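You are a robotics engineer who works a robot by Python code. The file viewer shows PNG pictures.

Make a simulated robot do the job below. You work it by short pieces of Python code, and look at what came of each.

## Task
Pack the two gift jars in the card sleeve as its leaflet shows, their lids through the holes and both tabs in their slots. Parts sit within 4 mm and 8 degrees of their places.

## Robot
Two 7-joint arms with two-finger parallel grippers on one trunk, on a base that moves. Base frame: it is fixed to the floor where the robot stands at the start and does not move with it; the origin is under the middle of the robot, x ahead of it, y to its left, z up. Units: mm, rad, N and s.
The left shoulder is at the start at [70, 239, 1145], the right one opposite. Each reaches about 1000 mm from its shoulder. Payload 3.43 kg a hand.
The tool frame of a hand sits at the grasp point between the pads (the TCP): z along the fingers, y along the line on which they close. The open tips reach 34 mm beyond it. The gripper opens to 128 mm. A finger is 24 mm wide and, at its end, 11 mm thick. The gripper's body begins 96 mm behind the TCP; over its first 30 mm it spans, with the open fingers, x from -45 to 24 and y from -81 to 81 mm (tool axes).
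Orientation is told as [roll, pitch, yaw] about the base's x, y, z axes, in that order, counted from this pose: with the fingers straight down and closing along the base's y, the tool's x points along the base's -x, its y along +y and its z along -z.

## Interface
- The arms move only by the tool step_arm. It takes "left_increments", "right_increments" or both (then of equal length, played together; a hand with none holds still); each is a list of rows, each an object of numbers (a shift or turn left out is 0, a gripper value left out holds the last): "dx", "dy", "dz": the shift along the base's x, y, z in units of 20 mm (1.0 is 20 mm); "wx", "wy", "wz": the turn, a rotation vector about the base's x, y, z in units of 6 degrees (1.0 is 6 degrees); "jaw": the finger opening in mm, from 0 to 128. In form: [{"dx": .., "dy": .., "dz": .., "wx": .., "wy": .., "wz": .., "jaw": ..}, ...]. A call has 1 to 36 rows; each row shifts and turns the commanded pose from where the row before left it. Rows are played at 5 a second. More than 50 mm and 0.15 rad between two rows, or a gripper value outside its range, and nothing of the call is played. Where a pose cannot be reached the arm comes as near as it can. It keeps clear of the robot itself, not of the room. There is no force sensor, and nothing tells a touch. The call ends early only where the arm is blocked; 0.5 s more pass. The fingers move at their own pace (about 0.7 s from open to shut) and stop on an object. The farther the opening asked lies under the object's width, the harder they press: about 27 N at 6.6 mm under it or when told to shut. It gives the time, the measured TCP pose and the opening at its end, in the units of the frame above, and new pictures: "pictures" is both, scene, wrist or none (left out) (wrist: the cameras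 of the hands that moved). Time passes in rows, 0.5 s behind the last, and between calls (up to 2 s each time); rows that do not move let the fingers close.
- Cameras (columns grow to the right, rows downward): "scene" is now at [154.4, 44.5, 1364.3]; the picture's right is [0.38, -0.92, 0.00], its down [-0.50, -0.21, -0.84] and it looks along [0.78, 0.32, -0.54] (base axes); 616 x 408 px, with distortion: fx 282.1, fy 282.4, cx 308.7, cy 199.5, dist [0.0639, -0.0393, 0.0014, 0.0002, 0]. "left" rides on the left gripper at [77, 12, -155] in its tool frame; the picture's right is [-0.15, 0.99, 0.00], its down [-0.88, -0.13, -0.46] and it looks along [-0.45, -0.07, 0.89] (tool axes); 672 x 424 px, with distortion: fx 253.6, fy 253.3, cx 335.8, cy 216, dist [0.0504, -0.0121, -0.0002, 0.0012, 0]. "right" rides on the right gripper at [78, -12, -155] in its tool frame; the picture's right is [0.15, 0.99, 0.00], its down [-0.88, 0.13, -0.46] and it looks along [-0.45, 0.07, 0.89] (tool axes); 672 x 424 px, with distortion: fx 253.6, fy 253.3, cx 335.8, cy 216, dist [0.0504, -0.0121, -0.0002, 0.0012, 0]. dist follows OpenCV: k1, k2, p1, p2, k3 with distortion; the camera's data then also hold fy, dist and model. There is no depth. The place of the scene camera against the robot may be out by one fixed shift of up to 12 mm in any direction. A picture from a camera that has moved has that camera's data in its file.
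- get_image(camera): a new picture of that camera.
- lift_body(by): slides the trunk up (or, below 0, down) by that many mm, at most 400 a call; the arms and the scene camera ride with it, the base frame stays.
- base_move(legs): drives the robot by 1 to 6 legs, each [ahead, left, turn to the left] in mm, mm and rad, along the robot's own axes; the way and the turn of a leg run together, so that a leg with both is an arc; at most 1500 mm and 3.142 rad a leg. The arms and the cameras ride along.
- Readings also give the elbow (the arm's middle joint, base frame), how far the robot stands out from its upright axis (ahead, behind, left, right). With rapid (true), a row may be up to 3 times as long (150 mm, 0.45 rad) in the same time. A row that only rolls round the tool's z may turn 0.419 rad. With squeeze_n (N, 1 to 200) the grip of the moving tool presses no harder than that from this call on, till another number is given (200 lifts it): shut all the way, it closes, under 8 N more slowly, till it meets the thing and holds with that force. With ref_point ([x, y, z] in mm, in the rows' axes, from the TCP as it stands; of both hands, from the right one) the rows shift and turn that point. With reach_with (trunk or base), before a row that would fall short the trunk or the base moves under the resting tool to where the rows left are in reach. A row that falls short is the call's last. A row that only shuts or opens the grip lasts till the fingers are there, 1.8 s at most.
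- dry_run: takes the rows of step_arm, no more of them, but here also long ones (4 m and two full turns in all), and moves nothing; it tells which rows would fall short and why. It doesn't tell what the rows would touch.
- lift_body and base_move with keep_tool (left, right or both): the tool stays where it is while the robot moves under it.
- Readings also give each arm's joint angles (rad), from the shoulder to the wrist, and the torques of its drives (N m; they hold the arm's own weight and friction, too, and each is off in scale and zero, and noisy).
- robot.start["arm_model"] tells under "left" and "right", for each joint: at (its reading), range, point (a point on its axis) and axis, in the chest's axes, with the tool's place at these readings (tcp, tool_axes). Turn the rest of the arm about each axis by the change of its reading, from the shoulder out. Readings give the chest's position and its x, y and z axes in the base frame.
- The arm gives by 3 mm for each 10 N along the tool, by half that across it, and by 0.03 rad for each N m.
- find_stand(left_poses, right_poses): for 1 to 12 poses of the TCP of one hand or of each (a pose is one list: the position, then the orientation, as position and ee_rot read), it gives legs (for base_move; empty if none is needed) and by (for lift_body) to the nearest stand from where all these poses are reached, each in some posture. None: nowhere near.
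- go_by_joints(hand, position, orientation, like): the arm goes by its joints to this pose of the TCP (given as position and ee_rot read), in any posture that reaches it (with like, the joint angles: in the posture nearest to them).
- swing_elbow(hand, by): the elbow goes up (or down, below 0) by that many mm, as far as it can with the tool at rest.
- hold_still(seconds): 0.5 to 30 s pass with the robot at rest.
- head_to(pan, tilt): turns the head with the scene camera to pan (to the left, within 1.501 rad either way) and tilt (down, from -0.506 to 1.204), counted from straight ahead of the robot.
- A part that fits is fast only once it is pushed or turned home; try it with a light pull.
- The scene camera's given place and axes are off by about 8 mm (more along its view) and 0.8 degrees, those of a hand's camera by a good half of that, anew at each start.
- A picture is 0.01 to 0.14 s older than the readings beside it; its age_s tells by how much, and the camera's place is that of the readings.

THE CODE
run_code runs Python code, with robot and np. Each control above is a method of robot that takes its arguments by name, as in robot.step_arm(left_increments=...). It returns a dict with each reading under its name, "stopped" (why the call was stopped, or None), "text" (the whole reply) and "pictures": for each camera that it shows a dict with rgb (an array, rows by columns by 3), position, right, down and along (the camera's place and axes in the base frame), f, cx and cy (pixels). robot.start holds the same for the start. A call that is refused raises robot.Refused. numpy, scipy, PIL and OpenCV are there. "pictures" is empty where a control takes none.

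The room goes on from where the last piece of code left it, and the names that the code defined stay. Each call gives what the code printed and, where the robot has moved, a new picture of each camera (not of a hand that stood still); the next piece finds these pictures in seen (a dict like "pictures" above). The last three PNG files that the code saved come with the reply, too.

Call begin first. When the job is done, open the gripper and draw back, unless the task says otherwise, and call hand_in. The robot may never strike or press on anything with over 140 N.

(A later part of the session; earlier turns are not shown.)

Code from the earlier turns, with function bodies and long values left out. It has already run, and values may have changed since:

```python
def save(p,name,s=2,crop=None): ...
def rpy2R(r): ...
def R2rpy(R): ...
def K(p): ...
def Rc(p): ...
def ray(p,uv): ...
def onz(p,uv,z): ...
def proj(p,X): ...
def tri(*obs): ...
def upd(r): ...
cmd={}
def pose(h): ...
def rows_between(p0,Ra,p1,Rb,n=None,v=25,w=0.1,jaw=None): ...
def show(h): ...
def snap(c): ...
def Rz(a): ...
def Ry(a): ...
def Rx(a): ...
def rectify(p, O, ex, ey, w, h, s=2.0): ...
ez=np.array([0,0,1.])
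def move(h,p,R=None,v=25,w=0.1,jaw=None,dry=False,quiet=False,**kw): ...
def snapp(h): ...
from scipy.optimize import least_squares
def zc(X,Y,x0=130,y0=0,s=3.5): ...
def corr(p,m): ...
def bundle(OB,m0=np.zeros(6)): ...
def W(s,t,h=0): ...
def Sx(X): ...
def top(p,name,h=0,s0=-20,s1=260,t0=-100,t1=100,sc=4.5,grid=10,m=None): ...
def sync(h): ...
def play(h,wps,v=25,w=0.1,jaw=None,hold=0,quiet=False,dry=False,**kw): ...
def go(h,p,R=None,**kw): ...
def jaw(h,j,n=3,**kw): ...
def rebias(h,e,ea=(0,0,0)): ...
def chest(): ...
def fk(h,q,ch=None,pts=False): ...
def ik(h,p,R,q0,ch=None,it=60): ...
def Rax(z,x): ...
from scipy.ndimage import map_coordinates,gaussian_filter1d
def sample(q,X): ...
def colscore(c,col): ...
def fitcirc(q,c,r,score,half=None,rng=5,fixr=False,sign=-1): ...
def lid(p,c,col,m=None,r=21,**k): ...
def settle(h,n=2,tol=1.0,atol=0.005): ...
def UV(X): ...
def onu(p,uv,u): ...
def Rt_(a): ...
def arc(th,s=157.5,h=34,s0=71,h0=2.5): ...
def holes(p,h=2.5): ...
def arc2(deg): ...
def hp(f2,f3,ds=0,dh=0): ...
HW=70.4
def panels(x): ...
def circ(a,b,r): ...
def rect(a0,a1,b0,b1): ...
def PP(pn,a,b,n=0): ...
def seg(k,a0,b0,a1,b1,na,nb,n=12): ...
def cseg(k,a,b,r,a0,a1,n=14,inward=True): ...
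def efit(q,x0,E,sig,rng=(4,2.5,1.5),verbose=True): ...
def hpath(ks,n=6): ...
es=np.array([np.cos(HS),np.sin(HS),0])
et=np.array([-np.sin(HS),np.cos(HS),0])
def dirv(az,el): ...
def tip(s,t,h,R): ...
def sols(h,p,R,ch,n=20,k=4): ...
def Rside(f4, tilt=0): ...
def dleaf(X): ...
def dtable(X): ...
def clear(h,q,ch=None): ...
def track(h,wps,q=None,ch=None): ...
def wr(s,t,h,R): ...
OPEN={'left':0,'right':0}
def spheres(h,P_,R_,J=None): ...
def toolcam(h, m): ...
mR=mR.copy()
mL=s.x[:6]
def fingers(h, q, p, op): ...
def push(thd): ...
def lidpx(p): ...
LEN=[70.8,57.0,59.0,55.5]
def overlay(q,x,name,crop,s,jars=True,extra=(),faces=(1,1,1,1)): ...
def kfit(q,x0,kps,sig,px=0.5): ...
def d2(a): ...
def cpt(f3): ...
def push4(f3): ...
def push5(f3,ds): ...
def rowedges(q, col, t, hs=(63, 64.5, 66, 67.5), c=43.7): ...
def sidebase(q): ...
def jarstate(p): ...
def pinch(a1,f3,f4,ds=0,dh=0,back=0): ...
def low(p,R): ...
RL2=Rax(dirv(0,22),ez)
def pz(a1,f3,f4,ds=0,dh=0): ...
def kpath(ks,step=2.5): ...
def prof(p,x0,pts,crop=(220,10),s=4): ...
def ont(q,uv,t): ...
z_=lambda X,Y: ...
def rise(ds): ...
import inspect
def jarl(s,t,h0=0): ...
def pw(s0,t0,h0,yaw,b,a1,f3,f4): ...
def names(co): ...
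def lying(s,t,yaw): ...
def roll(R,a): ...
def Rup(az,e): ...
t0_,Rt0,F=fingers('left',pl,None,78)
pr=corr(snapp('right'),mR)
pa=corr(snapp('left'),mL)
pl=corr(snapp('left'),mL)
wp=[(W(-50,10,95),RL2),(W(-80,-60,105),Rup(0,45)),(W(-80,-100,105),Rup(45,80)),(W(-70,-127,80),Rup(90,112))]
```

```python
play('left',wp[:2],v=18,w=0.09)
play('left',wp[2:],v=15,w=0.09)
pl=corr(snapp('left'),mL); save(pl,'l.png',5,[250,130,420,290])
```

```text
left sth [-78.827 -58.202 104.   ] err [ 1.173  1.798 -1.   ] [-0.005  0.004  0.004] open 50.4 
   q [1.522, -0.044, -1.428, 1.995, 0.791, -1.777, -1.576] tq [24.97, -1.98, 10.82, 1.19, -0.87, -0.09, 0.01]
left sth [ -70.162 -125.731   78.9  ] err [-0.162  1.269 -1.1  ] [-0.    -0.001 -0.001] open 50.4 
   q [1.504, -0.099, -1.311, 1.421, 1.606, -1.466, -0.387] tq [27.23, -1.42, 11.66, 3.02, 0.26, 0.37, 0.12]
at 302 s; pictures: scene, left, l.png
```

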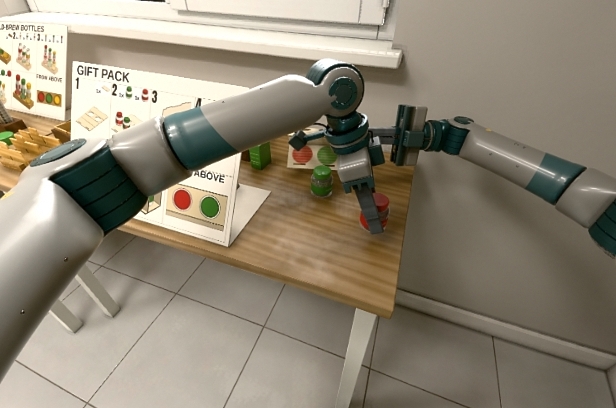

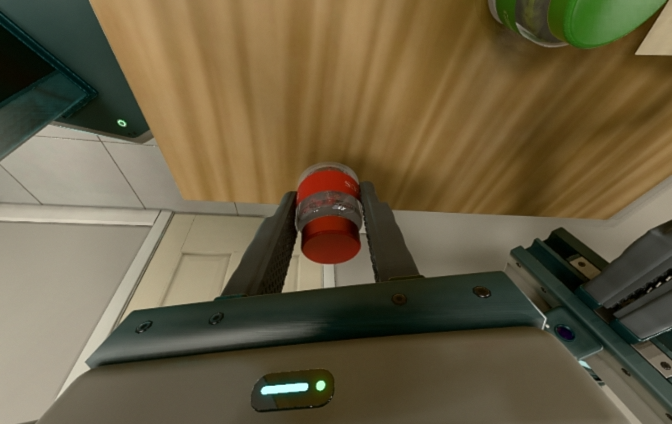

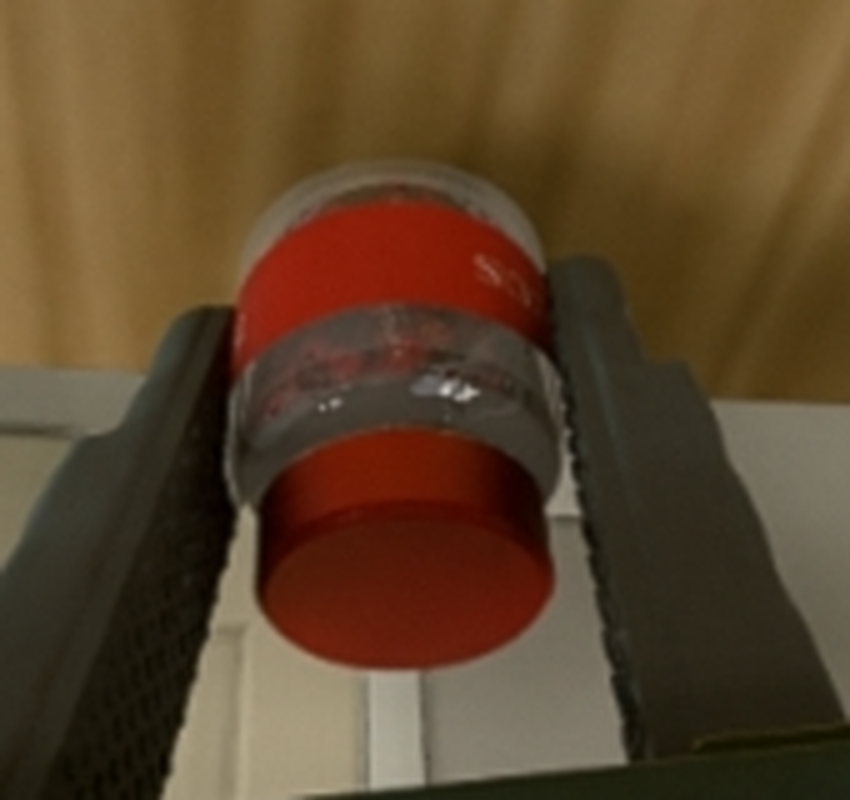

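```python
Ru=Rup(90,112)
go('left',W(-70,-121,55),Ru,v=6)
for hh in (50,48,46.5,45):
    go('left',W(-70,-121,hh),Ru,v=1.5)
pl=corr(snapp('left'),mL); save(pl,'l.png',5,[250,130,420,290]); save(snap('scene'),'s.png',6,[300,150,420,260])
```

```text
left sth [ -71.231 -121.564   52.1  ] err [-1.231 -0.564 -2.9  ] [-0.    -0.001 -0.001] open 50.4 
   q [1.482, -0.082, -1.346, 1.44, 1.593, -1.429, -0.393] tq [26.99, -1.76, 10.92, 2.4, 0.27, 0.29, 0.08]
left sth [ -71.252 -120.502   48.1  ] err [-1.252  0.498 -1.9  ] [-0.001  0.    -0.002] open 50.4 
   q [1.473, -0.08, -1.349, 1.44, 1.588, -1.426, -0.396] tq [26.95, -3.04, 10.66, 2.74, 0.24, 0.31, 0.0]
left sth [ -71.208 -119.362   46.3  ] err [-1.208  1.638 -1.7  ] [-0.    -0.001 -0.001] open 50.4 
   q [1.471, -0.079, -1.351, 1.443, 1.585, -1.424, -0.394] tq [26.79, -1.31, 10.53, 3.05, 0.22, 0.24, -0.01]
left sth [ -70.761 -119.608   45.3  ] err [-0.761  1.392 -1.2  ] [-0.    -0.001 -0.001] open 50.4 
   q [1.47, -0.079, -1.353, 1.445, 1.583, -1.422, -0.396] tq [27.15, -1.56, 10.83, 2.37, 0.2, 0.37, 0.03]
left sth [ -70.761 -119.608   45.1  ] err [-0.761  1.392  0.1  ] [-0.    -0.001 -0.001] open 50.4 
   q [1.47, -0.079, -1.353, 1.445, 1.583, -1.422, -0.396] tq [26.93, -2.51, 11.23, 2.57, 0.3, 0.34, -0.03]
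at 306 s; pictures: scene, left, l.png, s.png
```

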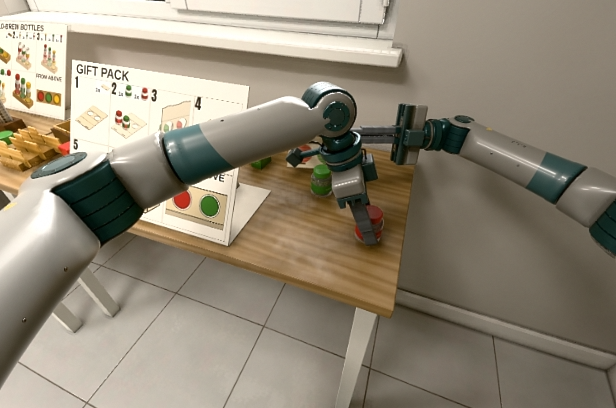

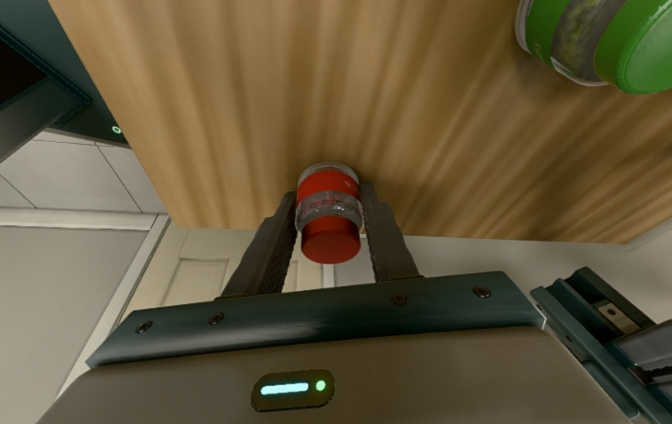

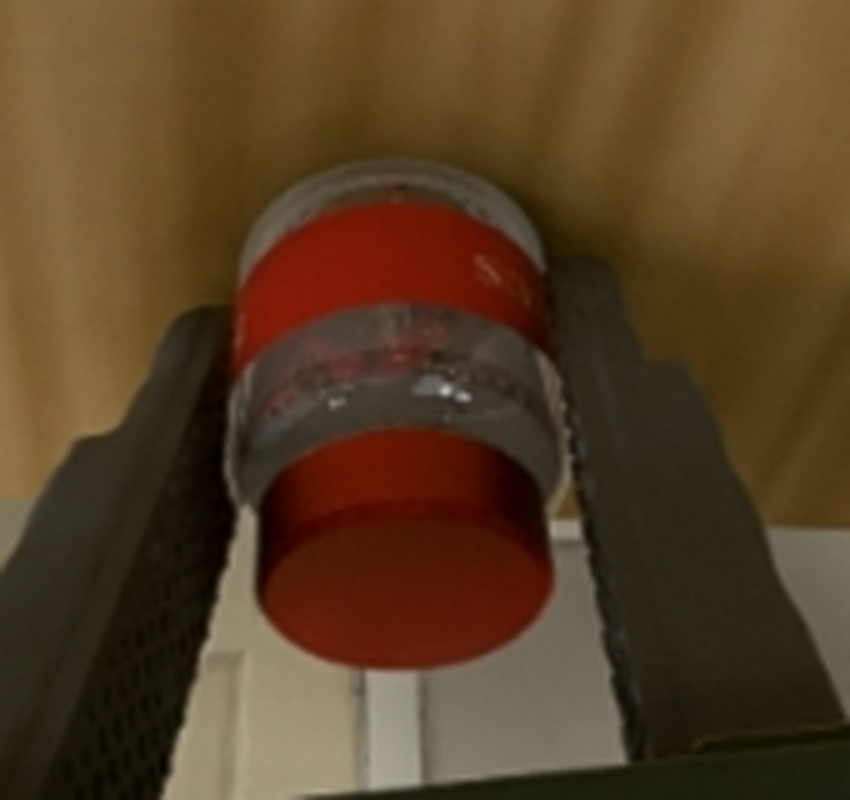

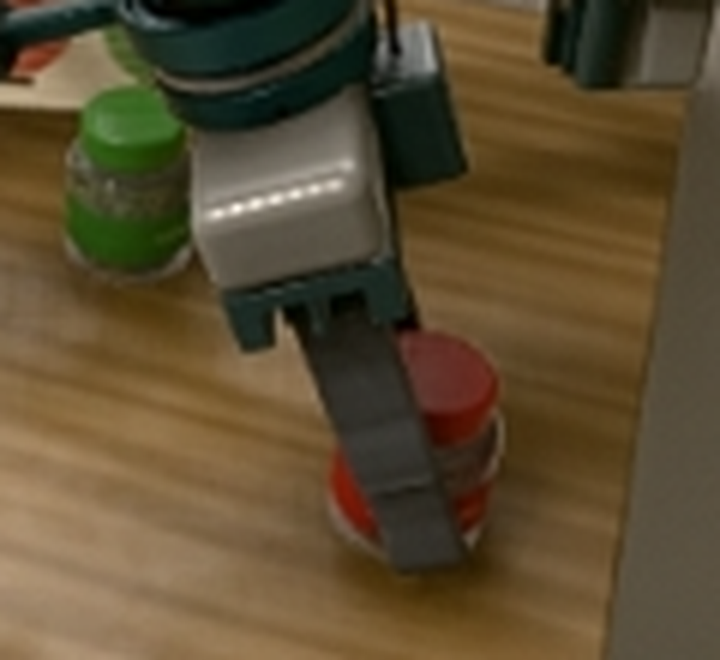

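```python
for hh in (44,43):
    go('left',W(-70,-121,hh),Ru,v=1.5)
```

```text
left sth [ -70.994 -120.196   44.3  ] err [-0.994  0.804  0.3  ] [-0.    -0.001 -0.001] open 50.4 
   q [1.468, -0.079, -1.353, 1.443, 1.583, -1.421, -0.396] tq [25.72, -1.34, 10.91, 1.89, 0.22, 0.15, -0.03]
left sth [ -71.071 -120.131   44.2  ] err [-1.071  0.869  1.2  ] [-0.003 -0.001 -0.002] open 50.4 
   q [1.466, -0.079, -1.353, 1.443, 1.583, -1.421, -0.398] tq [25.02, -0.81, 9.22, 1.65, 0.03, 0.05, -0.05]
at 307 s; pictures: scene
```

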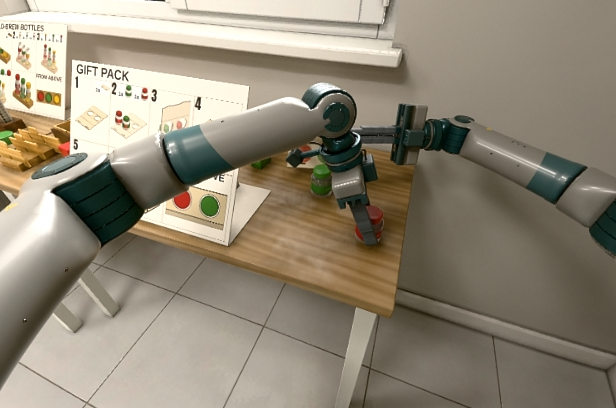

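```python
go('left',W(-70,-121,44),Ru,v=1.5,quiet=True)
jaw('left',56,3); jaw('left',78,4)
go('left',W(-70,-110,125),Ru,v=12)
R30=Rup(0,30)
wp=[(W(-80,-95,135),Rup(45,80)),(W(-80,-50,135),Rup(0,45)),(W(-30,-23,100),R30)]
OPEN['left']=78
track('left',wp)
play('left',wp,v=15,w=0.09)
pl=corr(snapp('left'),mL); overlay(pl,None,'l.png',[250,100,420,260],6,extra=jarl(67,-23))
```

```text
opening 56.3
opening 78.5
left sth [ -68.525 -109.336  124.   ] err [ 1.475  0.664 -1.   ] [-0.004  0.002 -0.002] open 78.5 
   q [1.569, -0.08, -1.26, 1.41, 1.669, -1.52, -0.396] tq [27.73, -1.52, 10.76, 1.96, 0.37, 0.15, -0.02]
[ 1.76 -0.23 -1.43  1.36  1.58 -1.78 -1.09] err 0.000 elbow [-232.  187.  319.] wrist [-109. -124.  367.] leaf/table/wall [ 90. 204. 239.]
[ 1.83  0.   -1.62  2.    1.   -1.52 -1.4 ] err 0.000 elbow [-250.  285.  347.] wrist [-247.  -50.  302.] leaf/table/wall [126. 175. 285.]
[ 1.75  0.03 -1.8   2.02  0.59 -1.49 -1.3 ] err 0.000 elbow [-246.  303.  308.] wrist [-234.  -23.  218.] leaf/table/wall [ 93. 112. 337.]
left sth [-31.213 -22.723  98.3  ] err [-1.213  0.277 -1.7  ] [-0.004 -0.     0.   ] open 78.5 
   q [1.78, 0.021, -1.827, 2.032, 0.6, -1.477, -1.257] tq [23.27, 0.74, 10.34, -0.03, -0.98, -0.52, 0.07]
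at 318 s; pictures: scene, left, l.png
```

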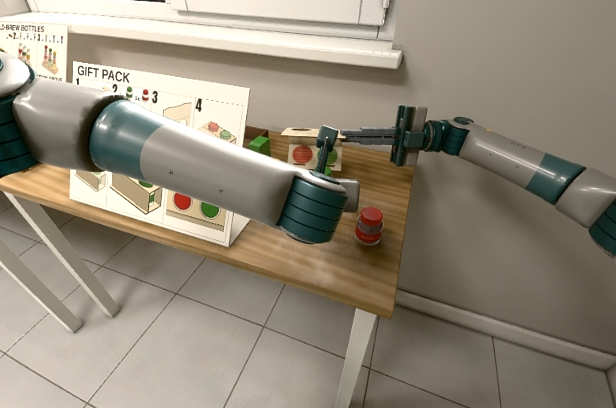

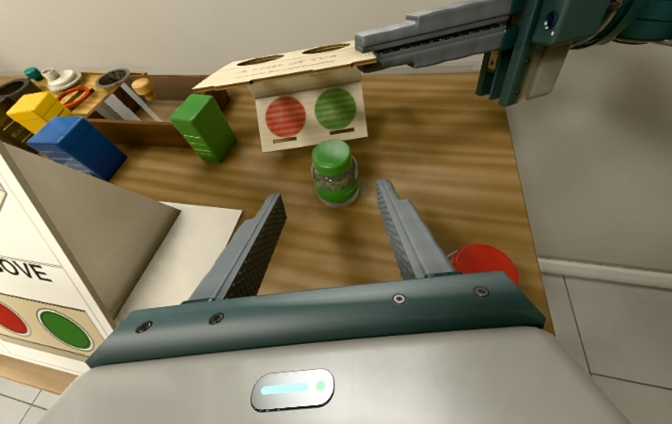

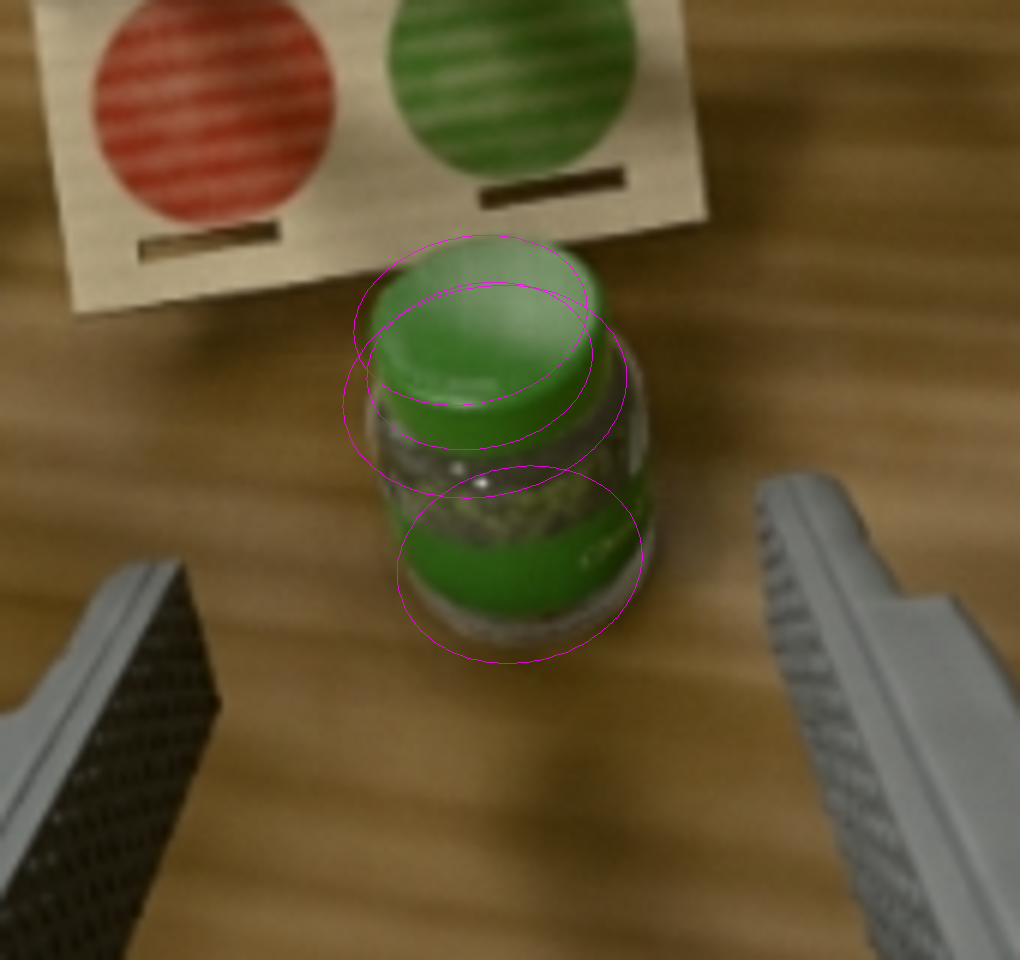

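```python
GS,GT=68,-25.7
def grasp(s,t,h0=0,R=None,deep=12,hc=28):
    R=R30 if R is None else R
    return W(s,t,h0+hc)+(deep-34)*R[:,2],R
jaw('left',70,3)
p,R=grasp(GS,GT)
go('left',p-45*R30[:,2],R30,v=10)
pl=corr(snapp('left'),mL); overlay(pl,None,'l.png',[250,100,420,260],6,extra=jarl(GS,GT))
pr=corr(snapp('right'),mR); overlay(pr,None,'r.png',[400,130,560,290],6,extra=jarl(GS,GT))
```

```text
opening 70.0
left sth [  8.846 -26.364  61.7  ] err [-1.13  -0.664  0.2  ] [-0.004  0.005 -0.001] open 70.0 
   q [1.716, -0.005, -1.878, 1.888, 0.536, -1.379, -1.29] tq [24.81, 0.18, 10.32, 0.02, -0.9, -0.33, -0.05]
at 320 s; pictures: scene, left, l.png, r.png
```

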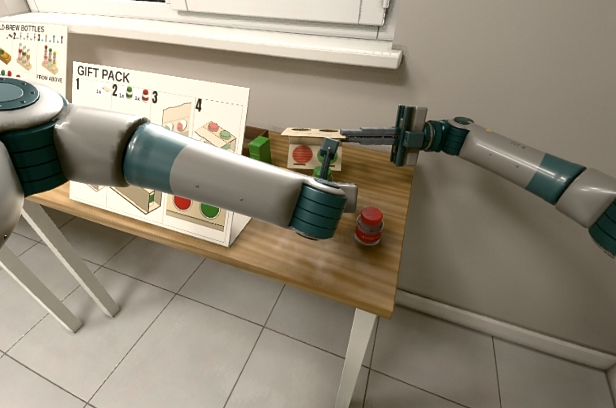

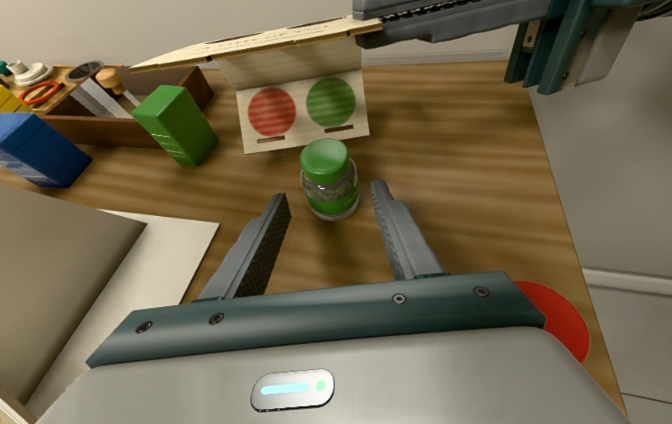

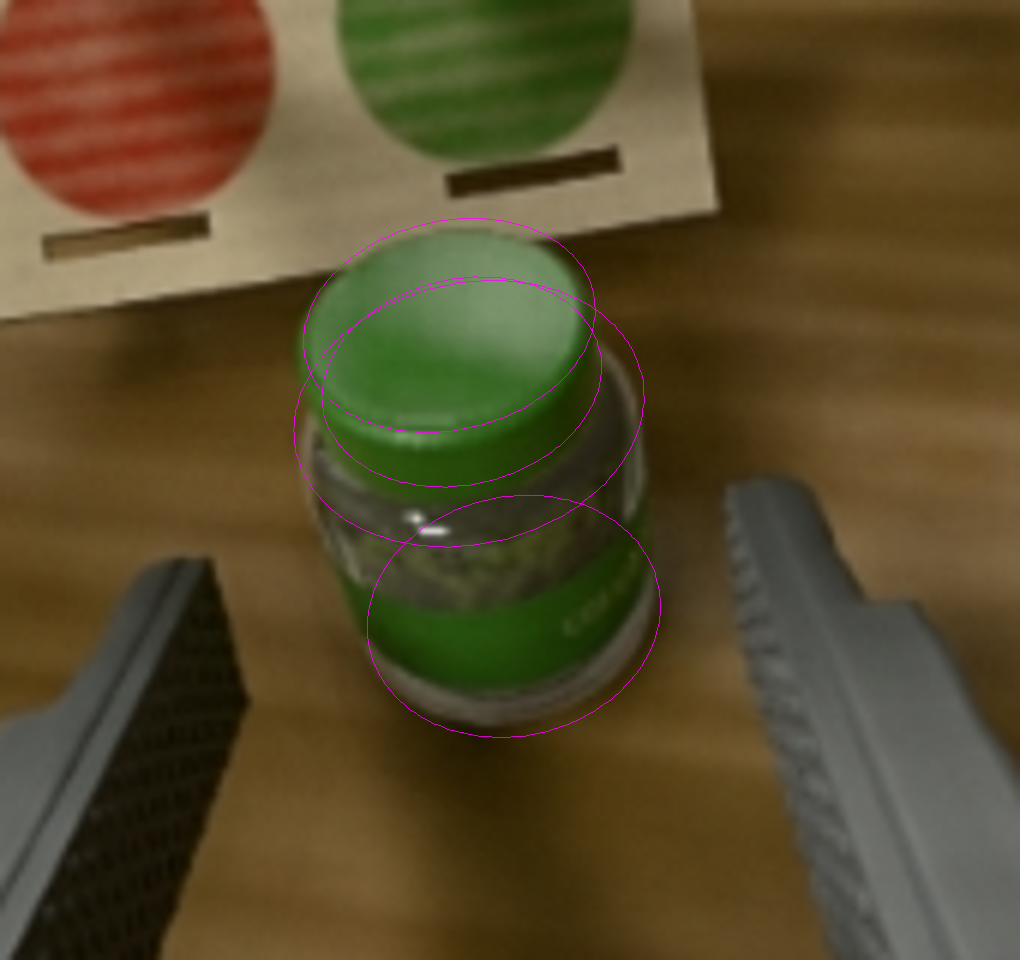

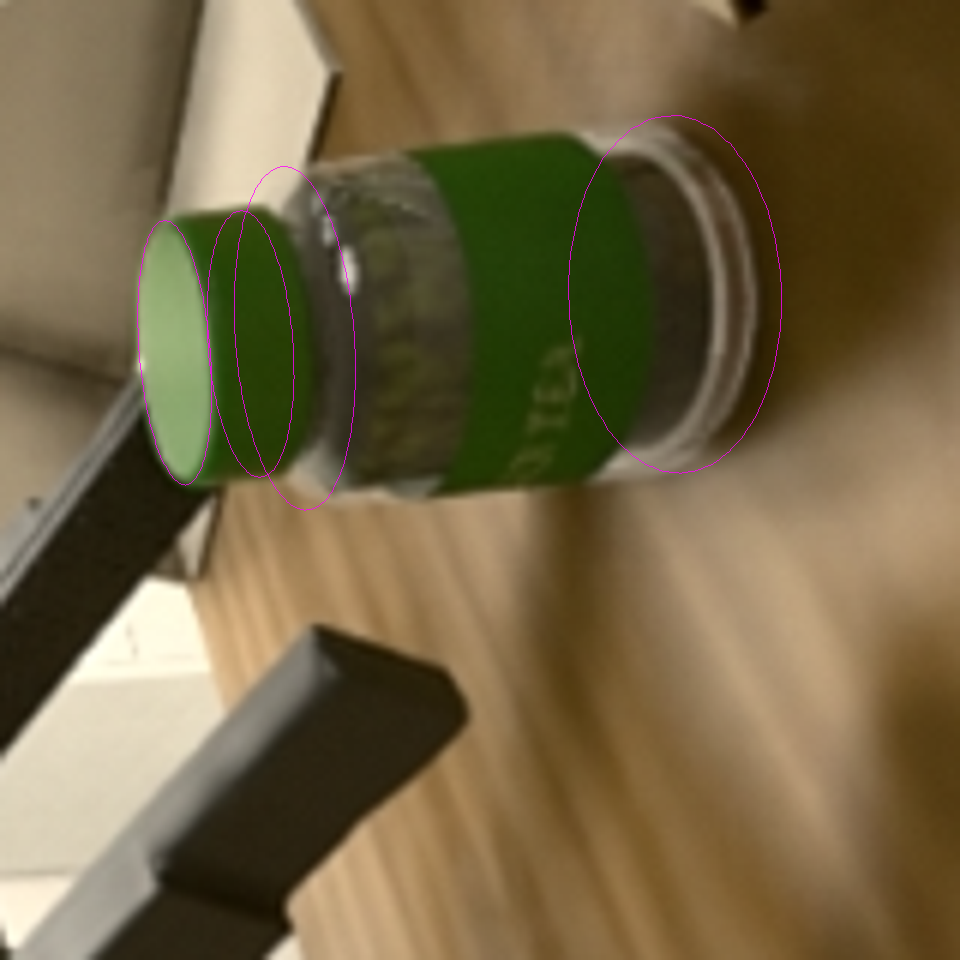

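```python
GS,GT=67.5,-25.3
p,R=grasp(GS,GT,deep=13); PG=p
go('left',p+0.8*es+0.5*ez,R30,v=6)
jaw('left',58,3); jaw('left',0,8,squeeze_n=20)
G0=corr(snapp('left'),mL); G0r=corr(snapp('right'),mR)
go('left',p+15*ez,R30,v=5,quiet=True)
go('left',p+45*ez-130*es+20*et,R30,v=15)
pl=corr(snapp('left'),mL)
overlay(G0,None,'a.png',[250,100,420,260],5,extra=jarl(GS,GT)); save(pl,'l.png',5,[250,100,420,260]); overlay(G0r,None,'r.png',[400,130,560,290],5,extra=jarl(GS,GT))
```

```text
left sth [ 50.271 -25.274  36.9  ] err [ 0.158  0.026 -2.1  ] [-0.004  0.004 -0.001] open 70.0 
   q [1.67, -0.024, -1.904, 1.744, 0.504, -1.272, -1.333] tq [25.97, -0.32, 10.34, 0.54, -0.96, -0.29, -0.05]
opening 58.1
opening 51.1
left sth [-83.367  -3.944  81.7  ] err [-2.68   1.356 -1.8  ] [-0.003  0.005 -0.   ] open 51.1 
   q [1.752, 0.051, -1.848, 2.197, 0.56, -1.595, -1.182] tq [24.13, 0.34, 10.52, 0.78, -0.97, -0.62, -0.03]
at 329 s; pictures: scene, left, a.png, l.png, r.png
```

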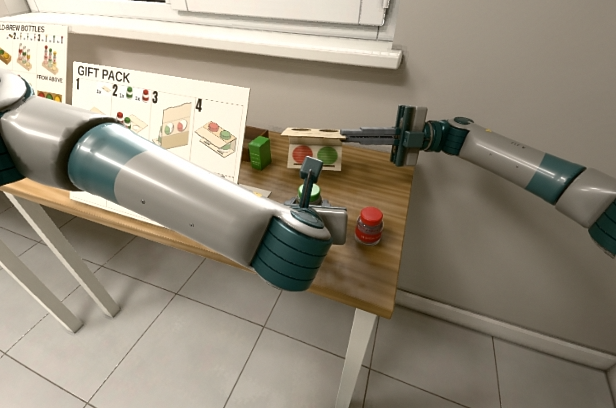

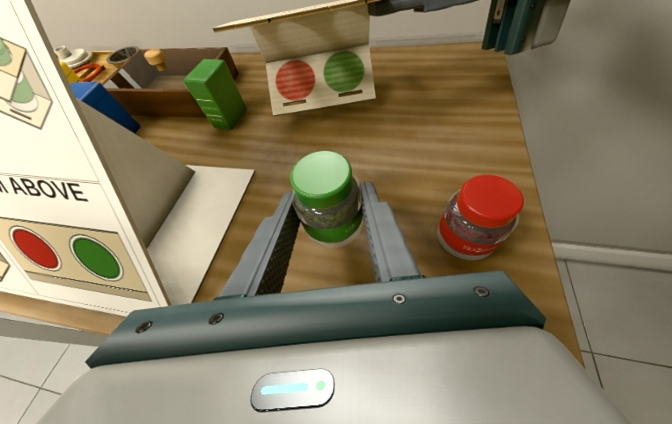

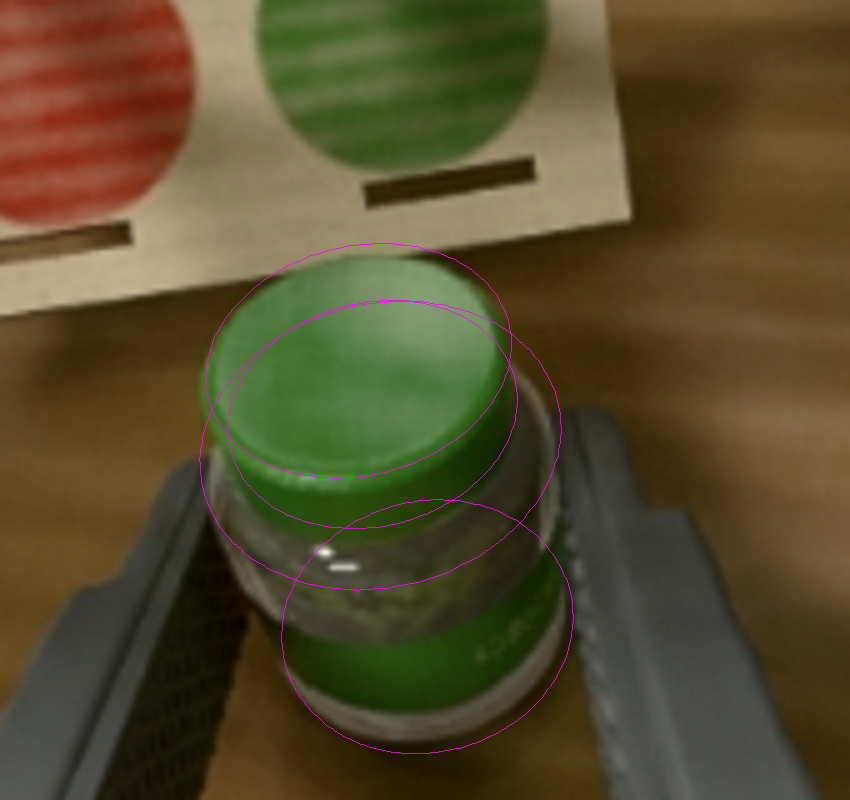

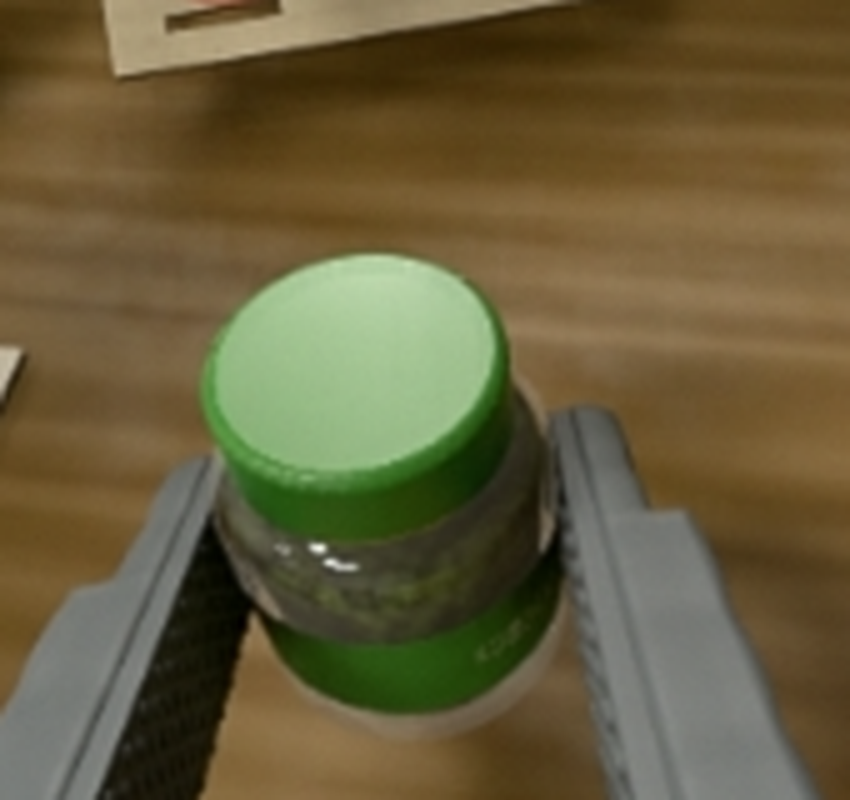

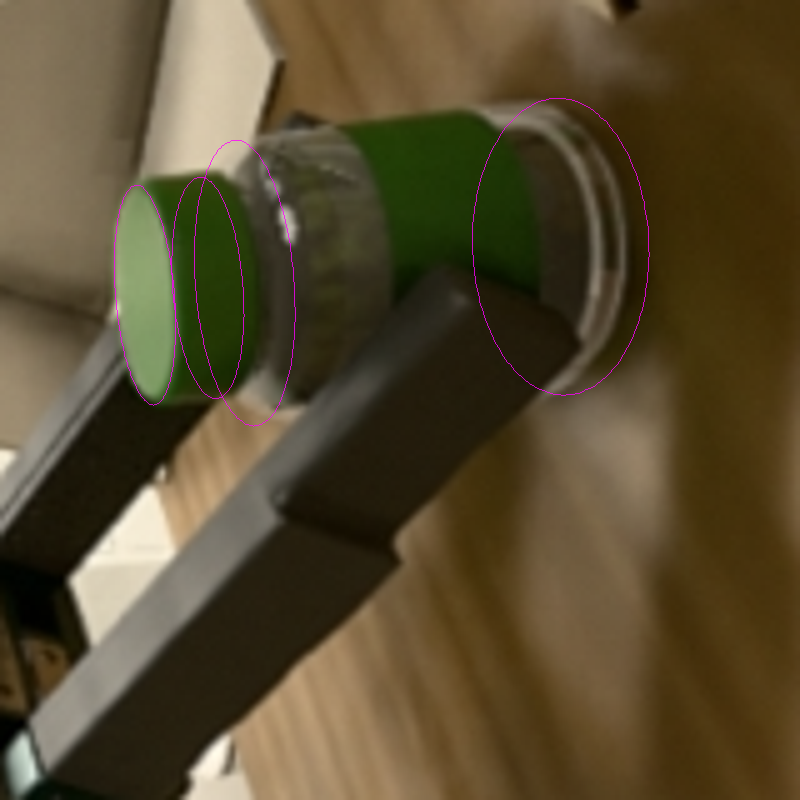

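```python
go('left',W(-125,0,70),R30,v=12)
wp=[pw(60,0,45,0,15,92,144,144),pw(25,0,14,0,0,77,129,129)]
track('right',wp); print([low(*a).round() for a in wp])
play('right',wp,v=10,w=0.06)
def vcam(h,img,pR=None):
    p,R=cmd[h] if pR is None else pR
    tc=toolcam(h,mR if h=='right' else mL); q=dict(img)
    q['position']=p+R@tc['position']; q['right'],q['down'],q['along']=(R@Rc(tc)).T; return q
pr=vcam('right',snapp('right')); pl=vcam('left',snapp('left'))
x=[25+LEN[0],0,14,0,0,77,129,129]
overlay(pr,x,'r.png',[320,10,540,190],6,jars=False,faces=(1,1,1,1))
overlay(pl,x,'l.png',[230,0,420,190],6,jars=False,faces=(1,1,1,-1))
```

```text
left sth [-126.011    0.042   70.3  ] err [-1.011  0.042  0.3  ] [-0.003  0.005 -0.002] open 51.1 
   q [1.73, 0.038, -1.868, 2.316, 0.539, -1.71, -1.105] tq [22.34, 0.71, 9.38, 1.49, -1.09, -0.86, 0.0]
[ 1.15  1.02 -1.24  1.46 -0.06  0.99  0.49] err 0.000 elbow [-168. -526.  146.] wrist [ 102. -325.  121.] leaf/table/wall [204.  45.  78.]
[ 1.12  1.04 -1.27  1.5   0.03  0.95  0.64] err 0.000 elbow [-175. -532.  140.] wrist [  88. -325.   95.] leaf/table/wall [204.  26. 116.]
[np.float64(55.0), np.float64(24.0)]
right sth [ 61.208 -94.452 125.1  ] err [-1.044 -2.061 -1.701] [ 0.001 -0.006  0.002] open 1.8 
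   q [1.108, 1.044, -1.257, 1.494, 0.016, 0.963, 0.649] tq [19.46, 10.56, 9.71, 1.27, 0.97, -0.09, -0.04]
at 333 s; pictures: scene, right, left, r.png, l.png
```

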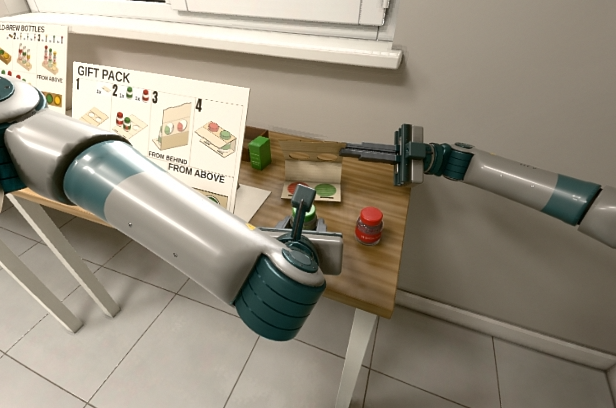

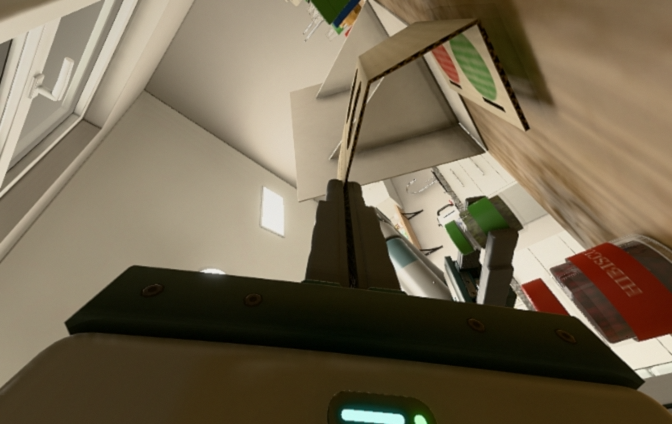

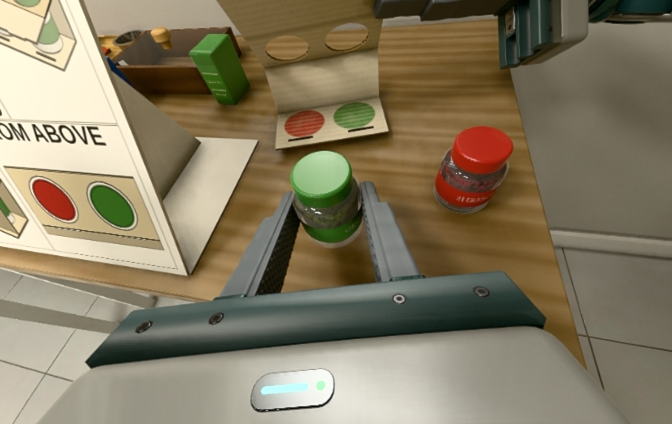

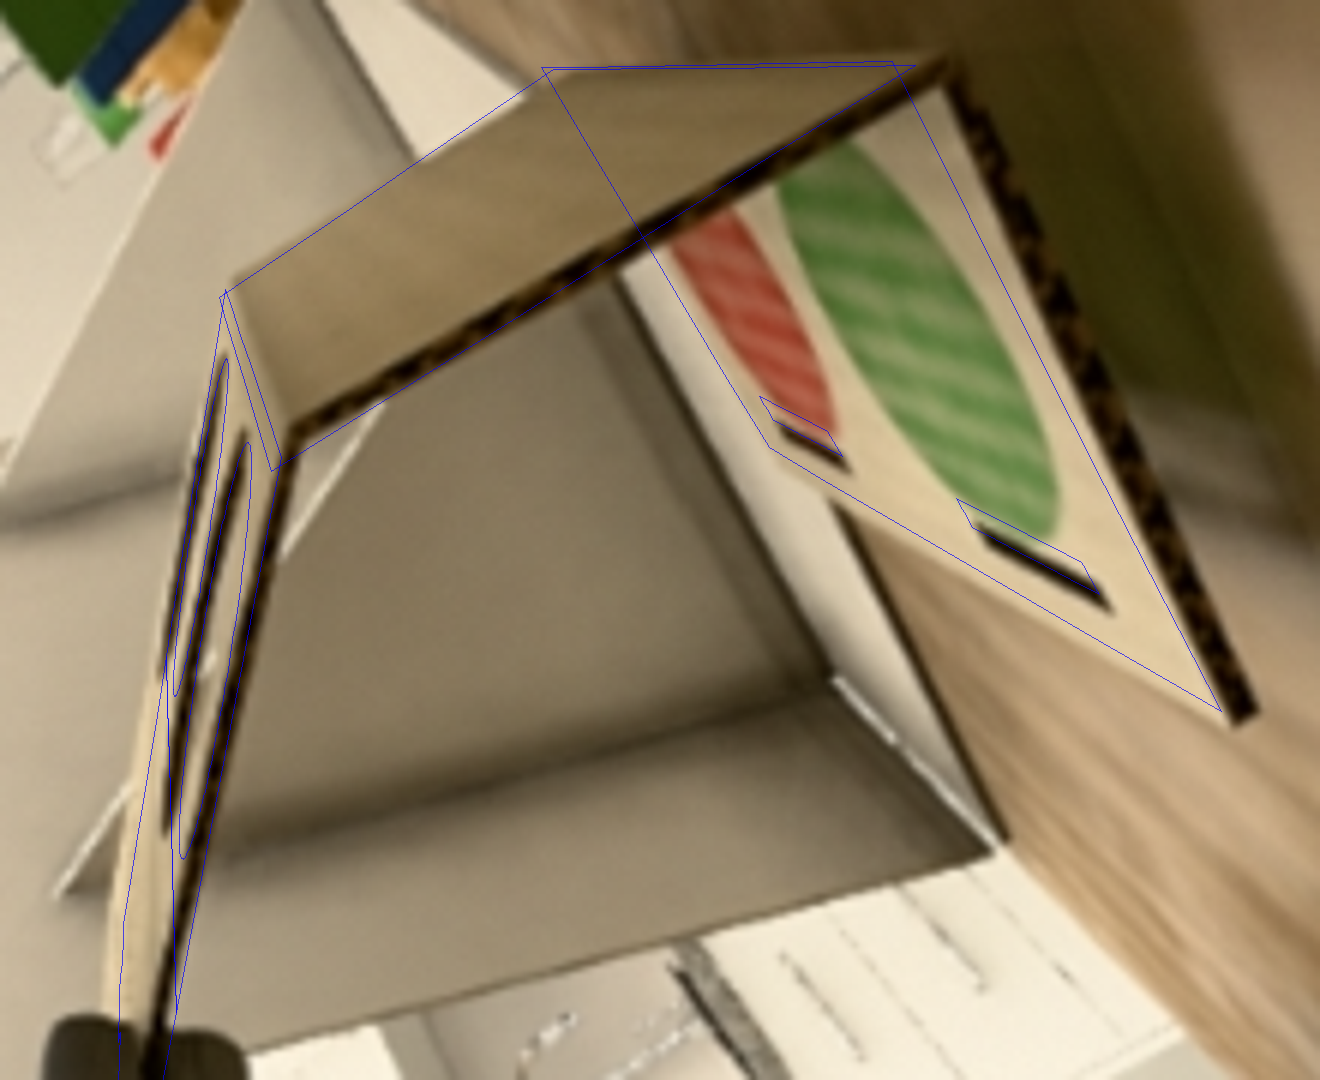

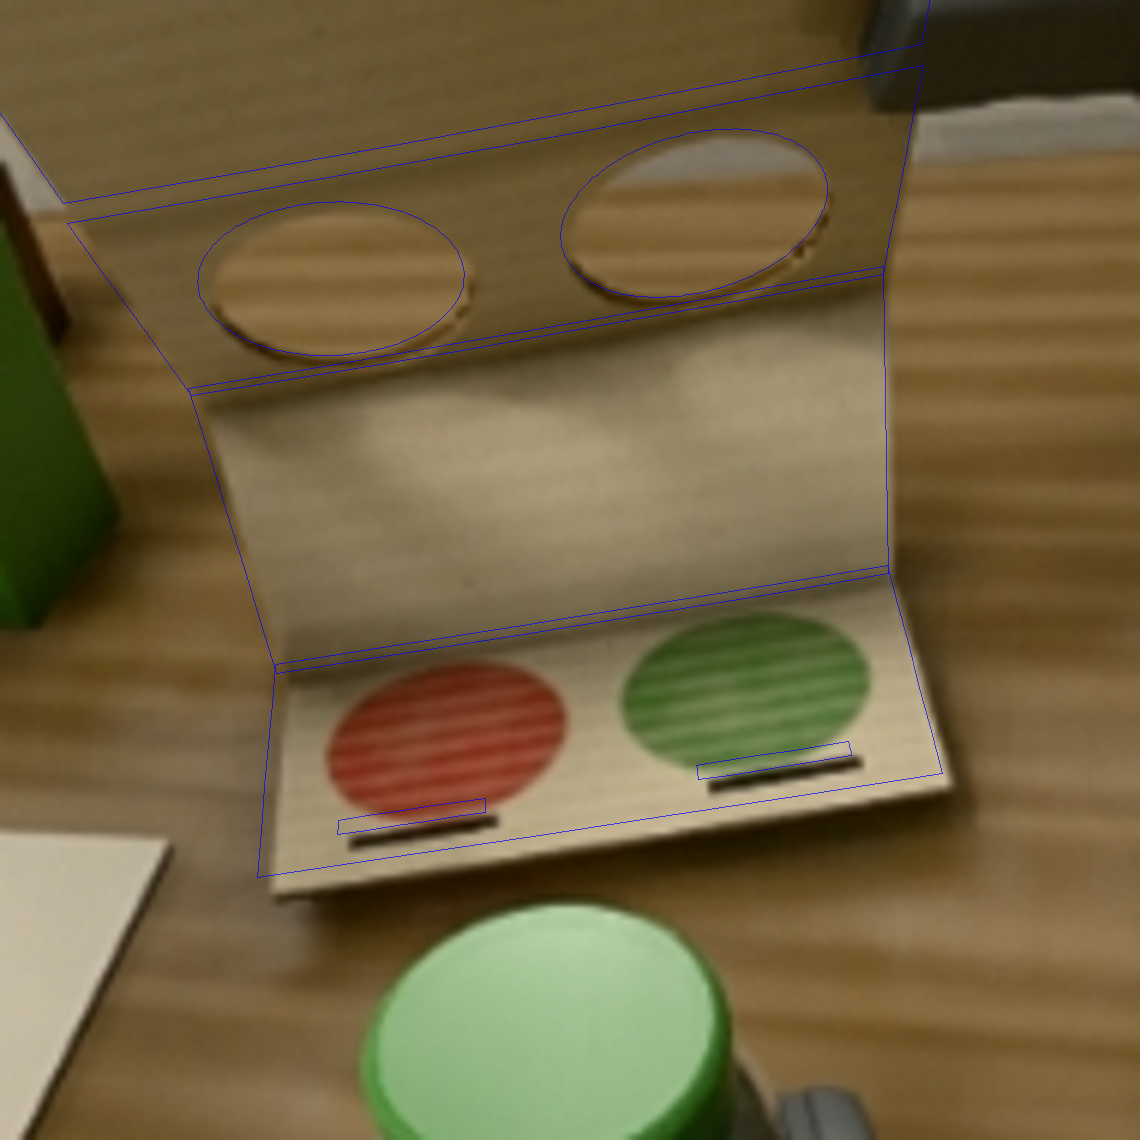

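```python
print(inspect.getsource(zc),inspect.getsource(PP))
def kfit2(obs,x0,sig,px=0.5,offs=1.5,verbose=True):
    """obs: list of (cam,[(key,uv)..]); all cameras after the first get a free shift"""
    x0=np.array(x0,float); n=len(x0); m=len(obs)-1
    def f(z):
        pn=panels(z[:n]); out=[]
        for i,(q,kps) in enumerate(obs):
            X=np.array([PP(pn[k],a,b,nn) for (k,a,b,nn),_ in kps])
            if i: X=X+z[n+3*i-3:n+3*i]
            out.append(((proj(q,X)-np.array([uv for _,uv in kps]))/px).ravel())
        return np.r_[np.concatenate(out),(z[:n]-x0)/sig,z[n:]/offs]
    s=least_squares(f,np.r_[x0,np.zeros(3*m)],loss='soft_l1')
    sd=np.sqrt(np.diag(np.linalg.inv(s.jac.T@s.jac)))
    if verbose: print('x',s.x.round(1),'\nsd',sd.round(1),'\nres',(s.fun[:-(n+3*m)]*px).round(1))
    return s.x[:n]
zr=lambda X,Y:zc(X,Y,320,10,6); zl=lambda X,Y:zc(X,Y,230,0,6)
kr=[((0,0,-HW,0),zr(1246,717)),((1,0,-HW,0),zr(947,68)),((2,0,-HW,0),zr(293,434)),((2,0,HW,-1.5),zr(232,277)),((1,0,HW,-1.5),zr(563,70)),((0,11.75,-38,1.5),zr(1044,567)),((0,11.75,38,1.5),zr(814,447))]
kl=[((0,0,HW,1.5),zl(270,892)),((0,0,-HW,1.5),zl(952,786)),((0,41.5,33.2,1.5),zl(450,739)),((0,41.5,-33.2,1.5),zl(746,690)),((0,11.75,38,1.5),zl(423,832)),((0,11.75,-38,1.5),zl(785,775)),((1,1.3,HW,1.5),zl(288,680)),((1,1.3,-HW,1.5),zl(893,580)),((2,0.7,HW,1.5),zl(205,405)),((2,0.7,-HW,1.5),zl(888,275))]
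xf=kfit2([(pr,kr),(pl,kl)],x+[0],np.array([10,10,10,5,10,10,10,.01,5]))
overlay(pr,xf,'r.png',[320,10,540,190],6,jars=False,faces=(1,1,-1,-1))
```

```text
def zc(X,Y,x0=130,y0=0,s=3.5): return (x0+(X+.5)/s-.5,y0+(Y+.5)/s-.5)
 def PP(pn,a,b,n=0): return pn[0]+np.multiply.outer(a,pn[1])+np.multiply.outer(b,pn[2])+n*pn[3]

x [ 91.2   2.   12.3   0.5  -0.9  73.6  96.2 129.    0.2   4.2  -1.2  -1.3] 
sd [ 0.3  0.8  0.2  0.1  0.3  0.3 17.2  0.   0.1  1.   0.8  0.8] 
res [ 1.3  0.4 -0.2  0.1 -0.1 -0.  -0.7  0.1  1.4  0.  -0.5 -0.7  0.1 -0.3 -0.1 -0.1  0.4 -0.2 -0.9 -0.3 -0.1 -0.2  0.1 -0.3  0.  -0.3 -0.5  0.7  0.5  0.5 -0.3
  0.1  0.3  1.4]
at 333 s; pictures: r.png
```

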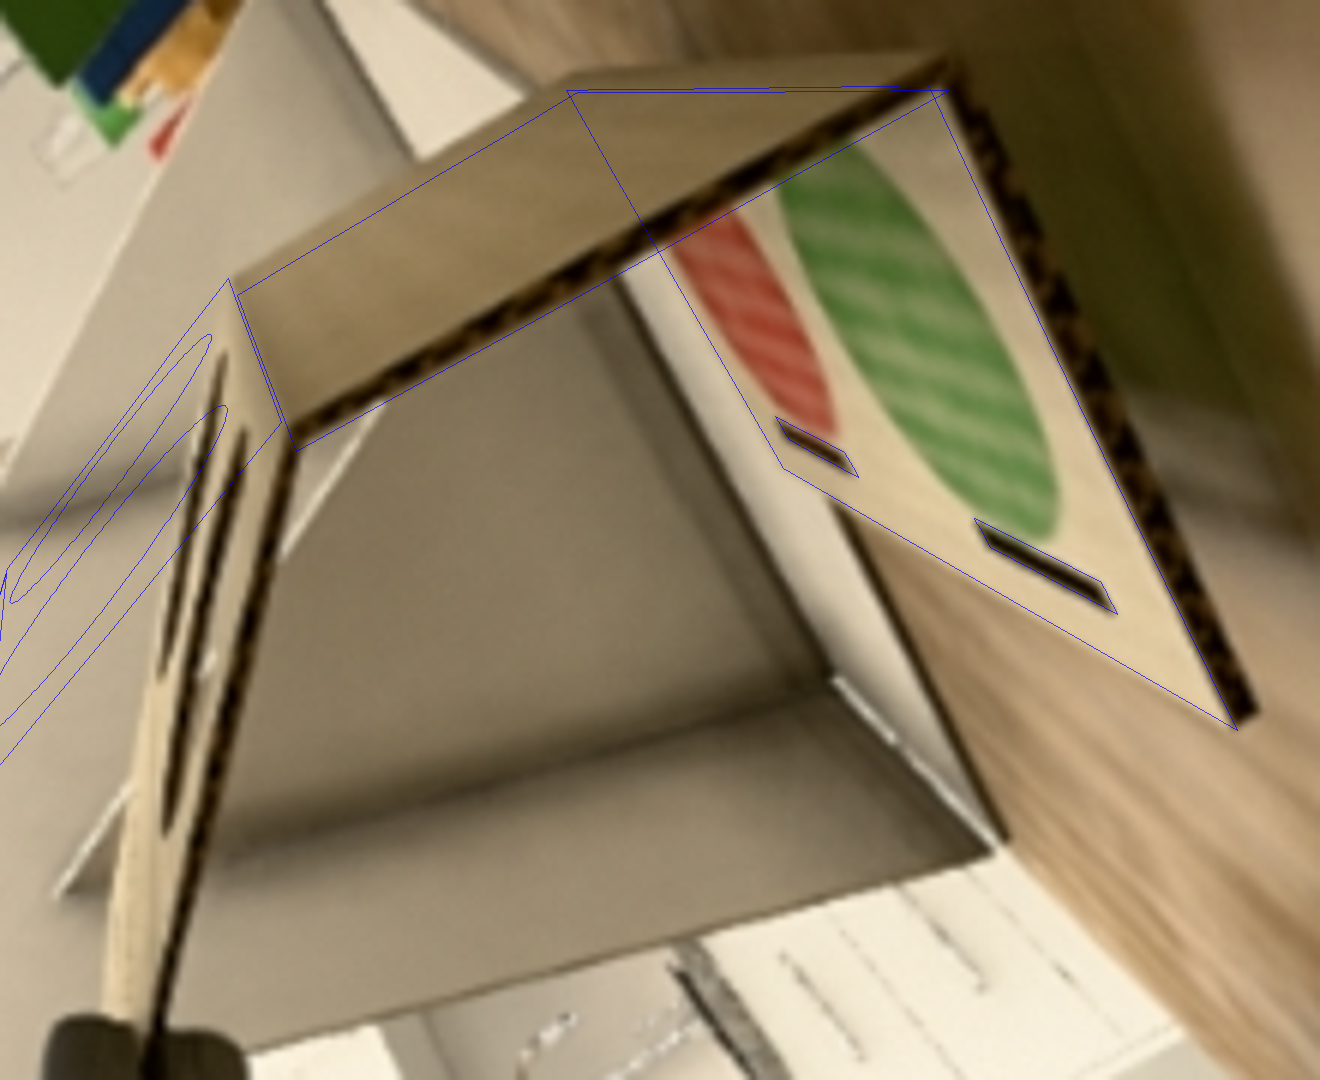

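```python
def edgepts(q,x,spec,rng=4,side=-1):
    """dark cut edge centre points; spec: {panel:(a0,a1)}"""
    pn=panels(x); g=q['rgb'].astype(float).mean(-1); out=[]
    for k,(a0,a1) in spec.items():
        for a in np.arange(a0,a1-3.9,4):
            nn=np.arange(-rng-3,rng+3.01,0.1); aa=a+np.linspace(0,4,7)
            X=np.array([[PP(pn[k],a_,side*HW,n_) for n_ in nn] for a_ in aa]).reshape(-1,3)
            uv=proj(q,X); pf=np.log(map_coordinates(g,[uv[:,1],uv[:,0]],order=1).reshape(7,-1).mean(0)+8)
            d=gaussian_filter1d(pf,3,order=1); w_=14
            sc=np.minimum(-d[:-2*w_],d[2*w_:])+0.25*(d[2*w_:]-d[:-2*w_]); j=sc[16:-16].argmax()+16
            if sc[j]>0.008: out.append((k,a+2,proj(q,PP(pn[k],a+2,side*HW,nn[j+w_])[None])[0]))
    return out
def sfit(q,x0,sig,spec,obs=(),kr=(),rngs=(4,2,1.2),verbose=True,px=0.5):
    x0=np.array(x0,float); x=x0.copy(); n=len(x); m=len(obs); off=np.zeros(3*m)
    for rg in rngs:
        E=edgepts(q,x,spec,rg)
        def f(z):
            pn=panels(z[:n]); out=[]
            A=proj(q,np.array([PP(pn[k],a-1,-HW) for k,a,_ in E])); B=proj(q,np.array([PP(pn[k],a+1,-HW) for k,a,_ in E])); U=np.array([u for *_,u in E])
            d=B-A; d/=np.linalg.norm(d,axis=1)[:,None]; out.append(((U-A)[:,0]*d[:,1]-(U-A)[:,1]*d[:,0])/px)
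            for i,(q2,kps) in enumerate([(q,kr)]+list(obs)):
                if not len(kps): continue
                X=np.array([PP(pn[k],a,b,nn) for (k,a,b,nn),_ in kps])
                if i: X=X+z[n+3*i-3:n+3*i]
                out.append(((proj(q2,X)-np.array([uv for _,uv in kps]))/px).ravel())
            return np.r_[np.concatenate(out),(z[:n]-x0)/sig,z[n:]/1.5]
        s=least_squares(f,np.r_[x,off],loss='soft_l1'); x=s.x[:n]; off=s.x[n:]
    sd=np.sqrt(np.diag(np.linalg.inv(s.jac.T@s.jac)))
    if verbose: print('x',s.x.round(1),'creases',np.diff(x[4:8]).round(1),'\nsd',sd.round(1),'n',[sum(k==j for k,*_ in E) for j in range(4)],'med',np.median(np.abs(s.fun[:len(E)]))*px)
    return x
xf[6]=128
SPEC={0:(3,68),1:(3,55),2:(3,57),3:(0,6)}
kl2=kl+[((2,29.5,33.2,0),zl(346,279)),((2,29.5,-33.2,0),zl(703,216))]
xf2=sfit(pr,xf,np.array([10,10,10,5,10,10,10,.5,5]),SPEC,[(pl,kl2)],kr)
overlay(pr,xf2,'r.png',[320,10,540,190],6,jars=False,faces=(1,-1,-1,-1))
def pinchfit(x,pR=None):
    p,R=cmd['right'] if pR is None else pR
    o,d,e,n=panels(x)[3]; tp=p+33.5*R[:,2]-o
    print('D4 %.1f INS %.1f normal %.1f TILT %.1f zn %.1f xn %.1f'%(tp@d,tp@e+HW,tp@n,np.degrees(np.arctan2(R[:,2]@d,R[:,2]@e)),np.degrees(R[:,2]@n),np.degrees(R[:,0]@n)))
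    M=np.array([d,e,n]).T; return M.T@(p-o),M.T@R
T4=pinchfit(xf2)
```

```text
x [ 91.2   2.5  12.1   0.5  -1.2  73.8 126.3 129.    0.1   3.6  -2.5   0. ] creases [75.  52.5  2.7] 
sd [0.3 0.5 0.2 0.2 0.1 0.2 0.3 0.5 0.1 1.  0.8 0.7] n [16, 13, 13, 1] med 0.041247356548468894
D4 22.2 INS 9.1 normal 0.2 TILT 9.6 zn -0.3 xn -0.1
at 333 s; pictures: r.png
```

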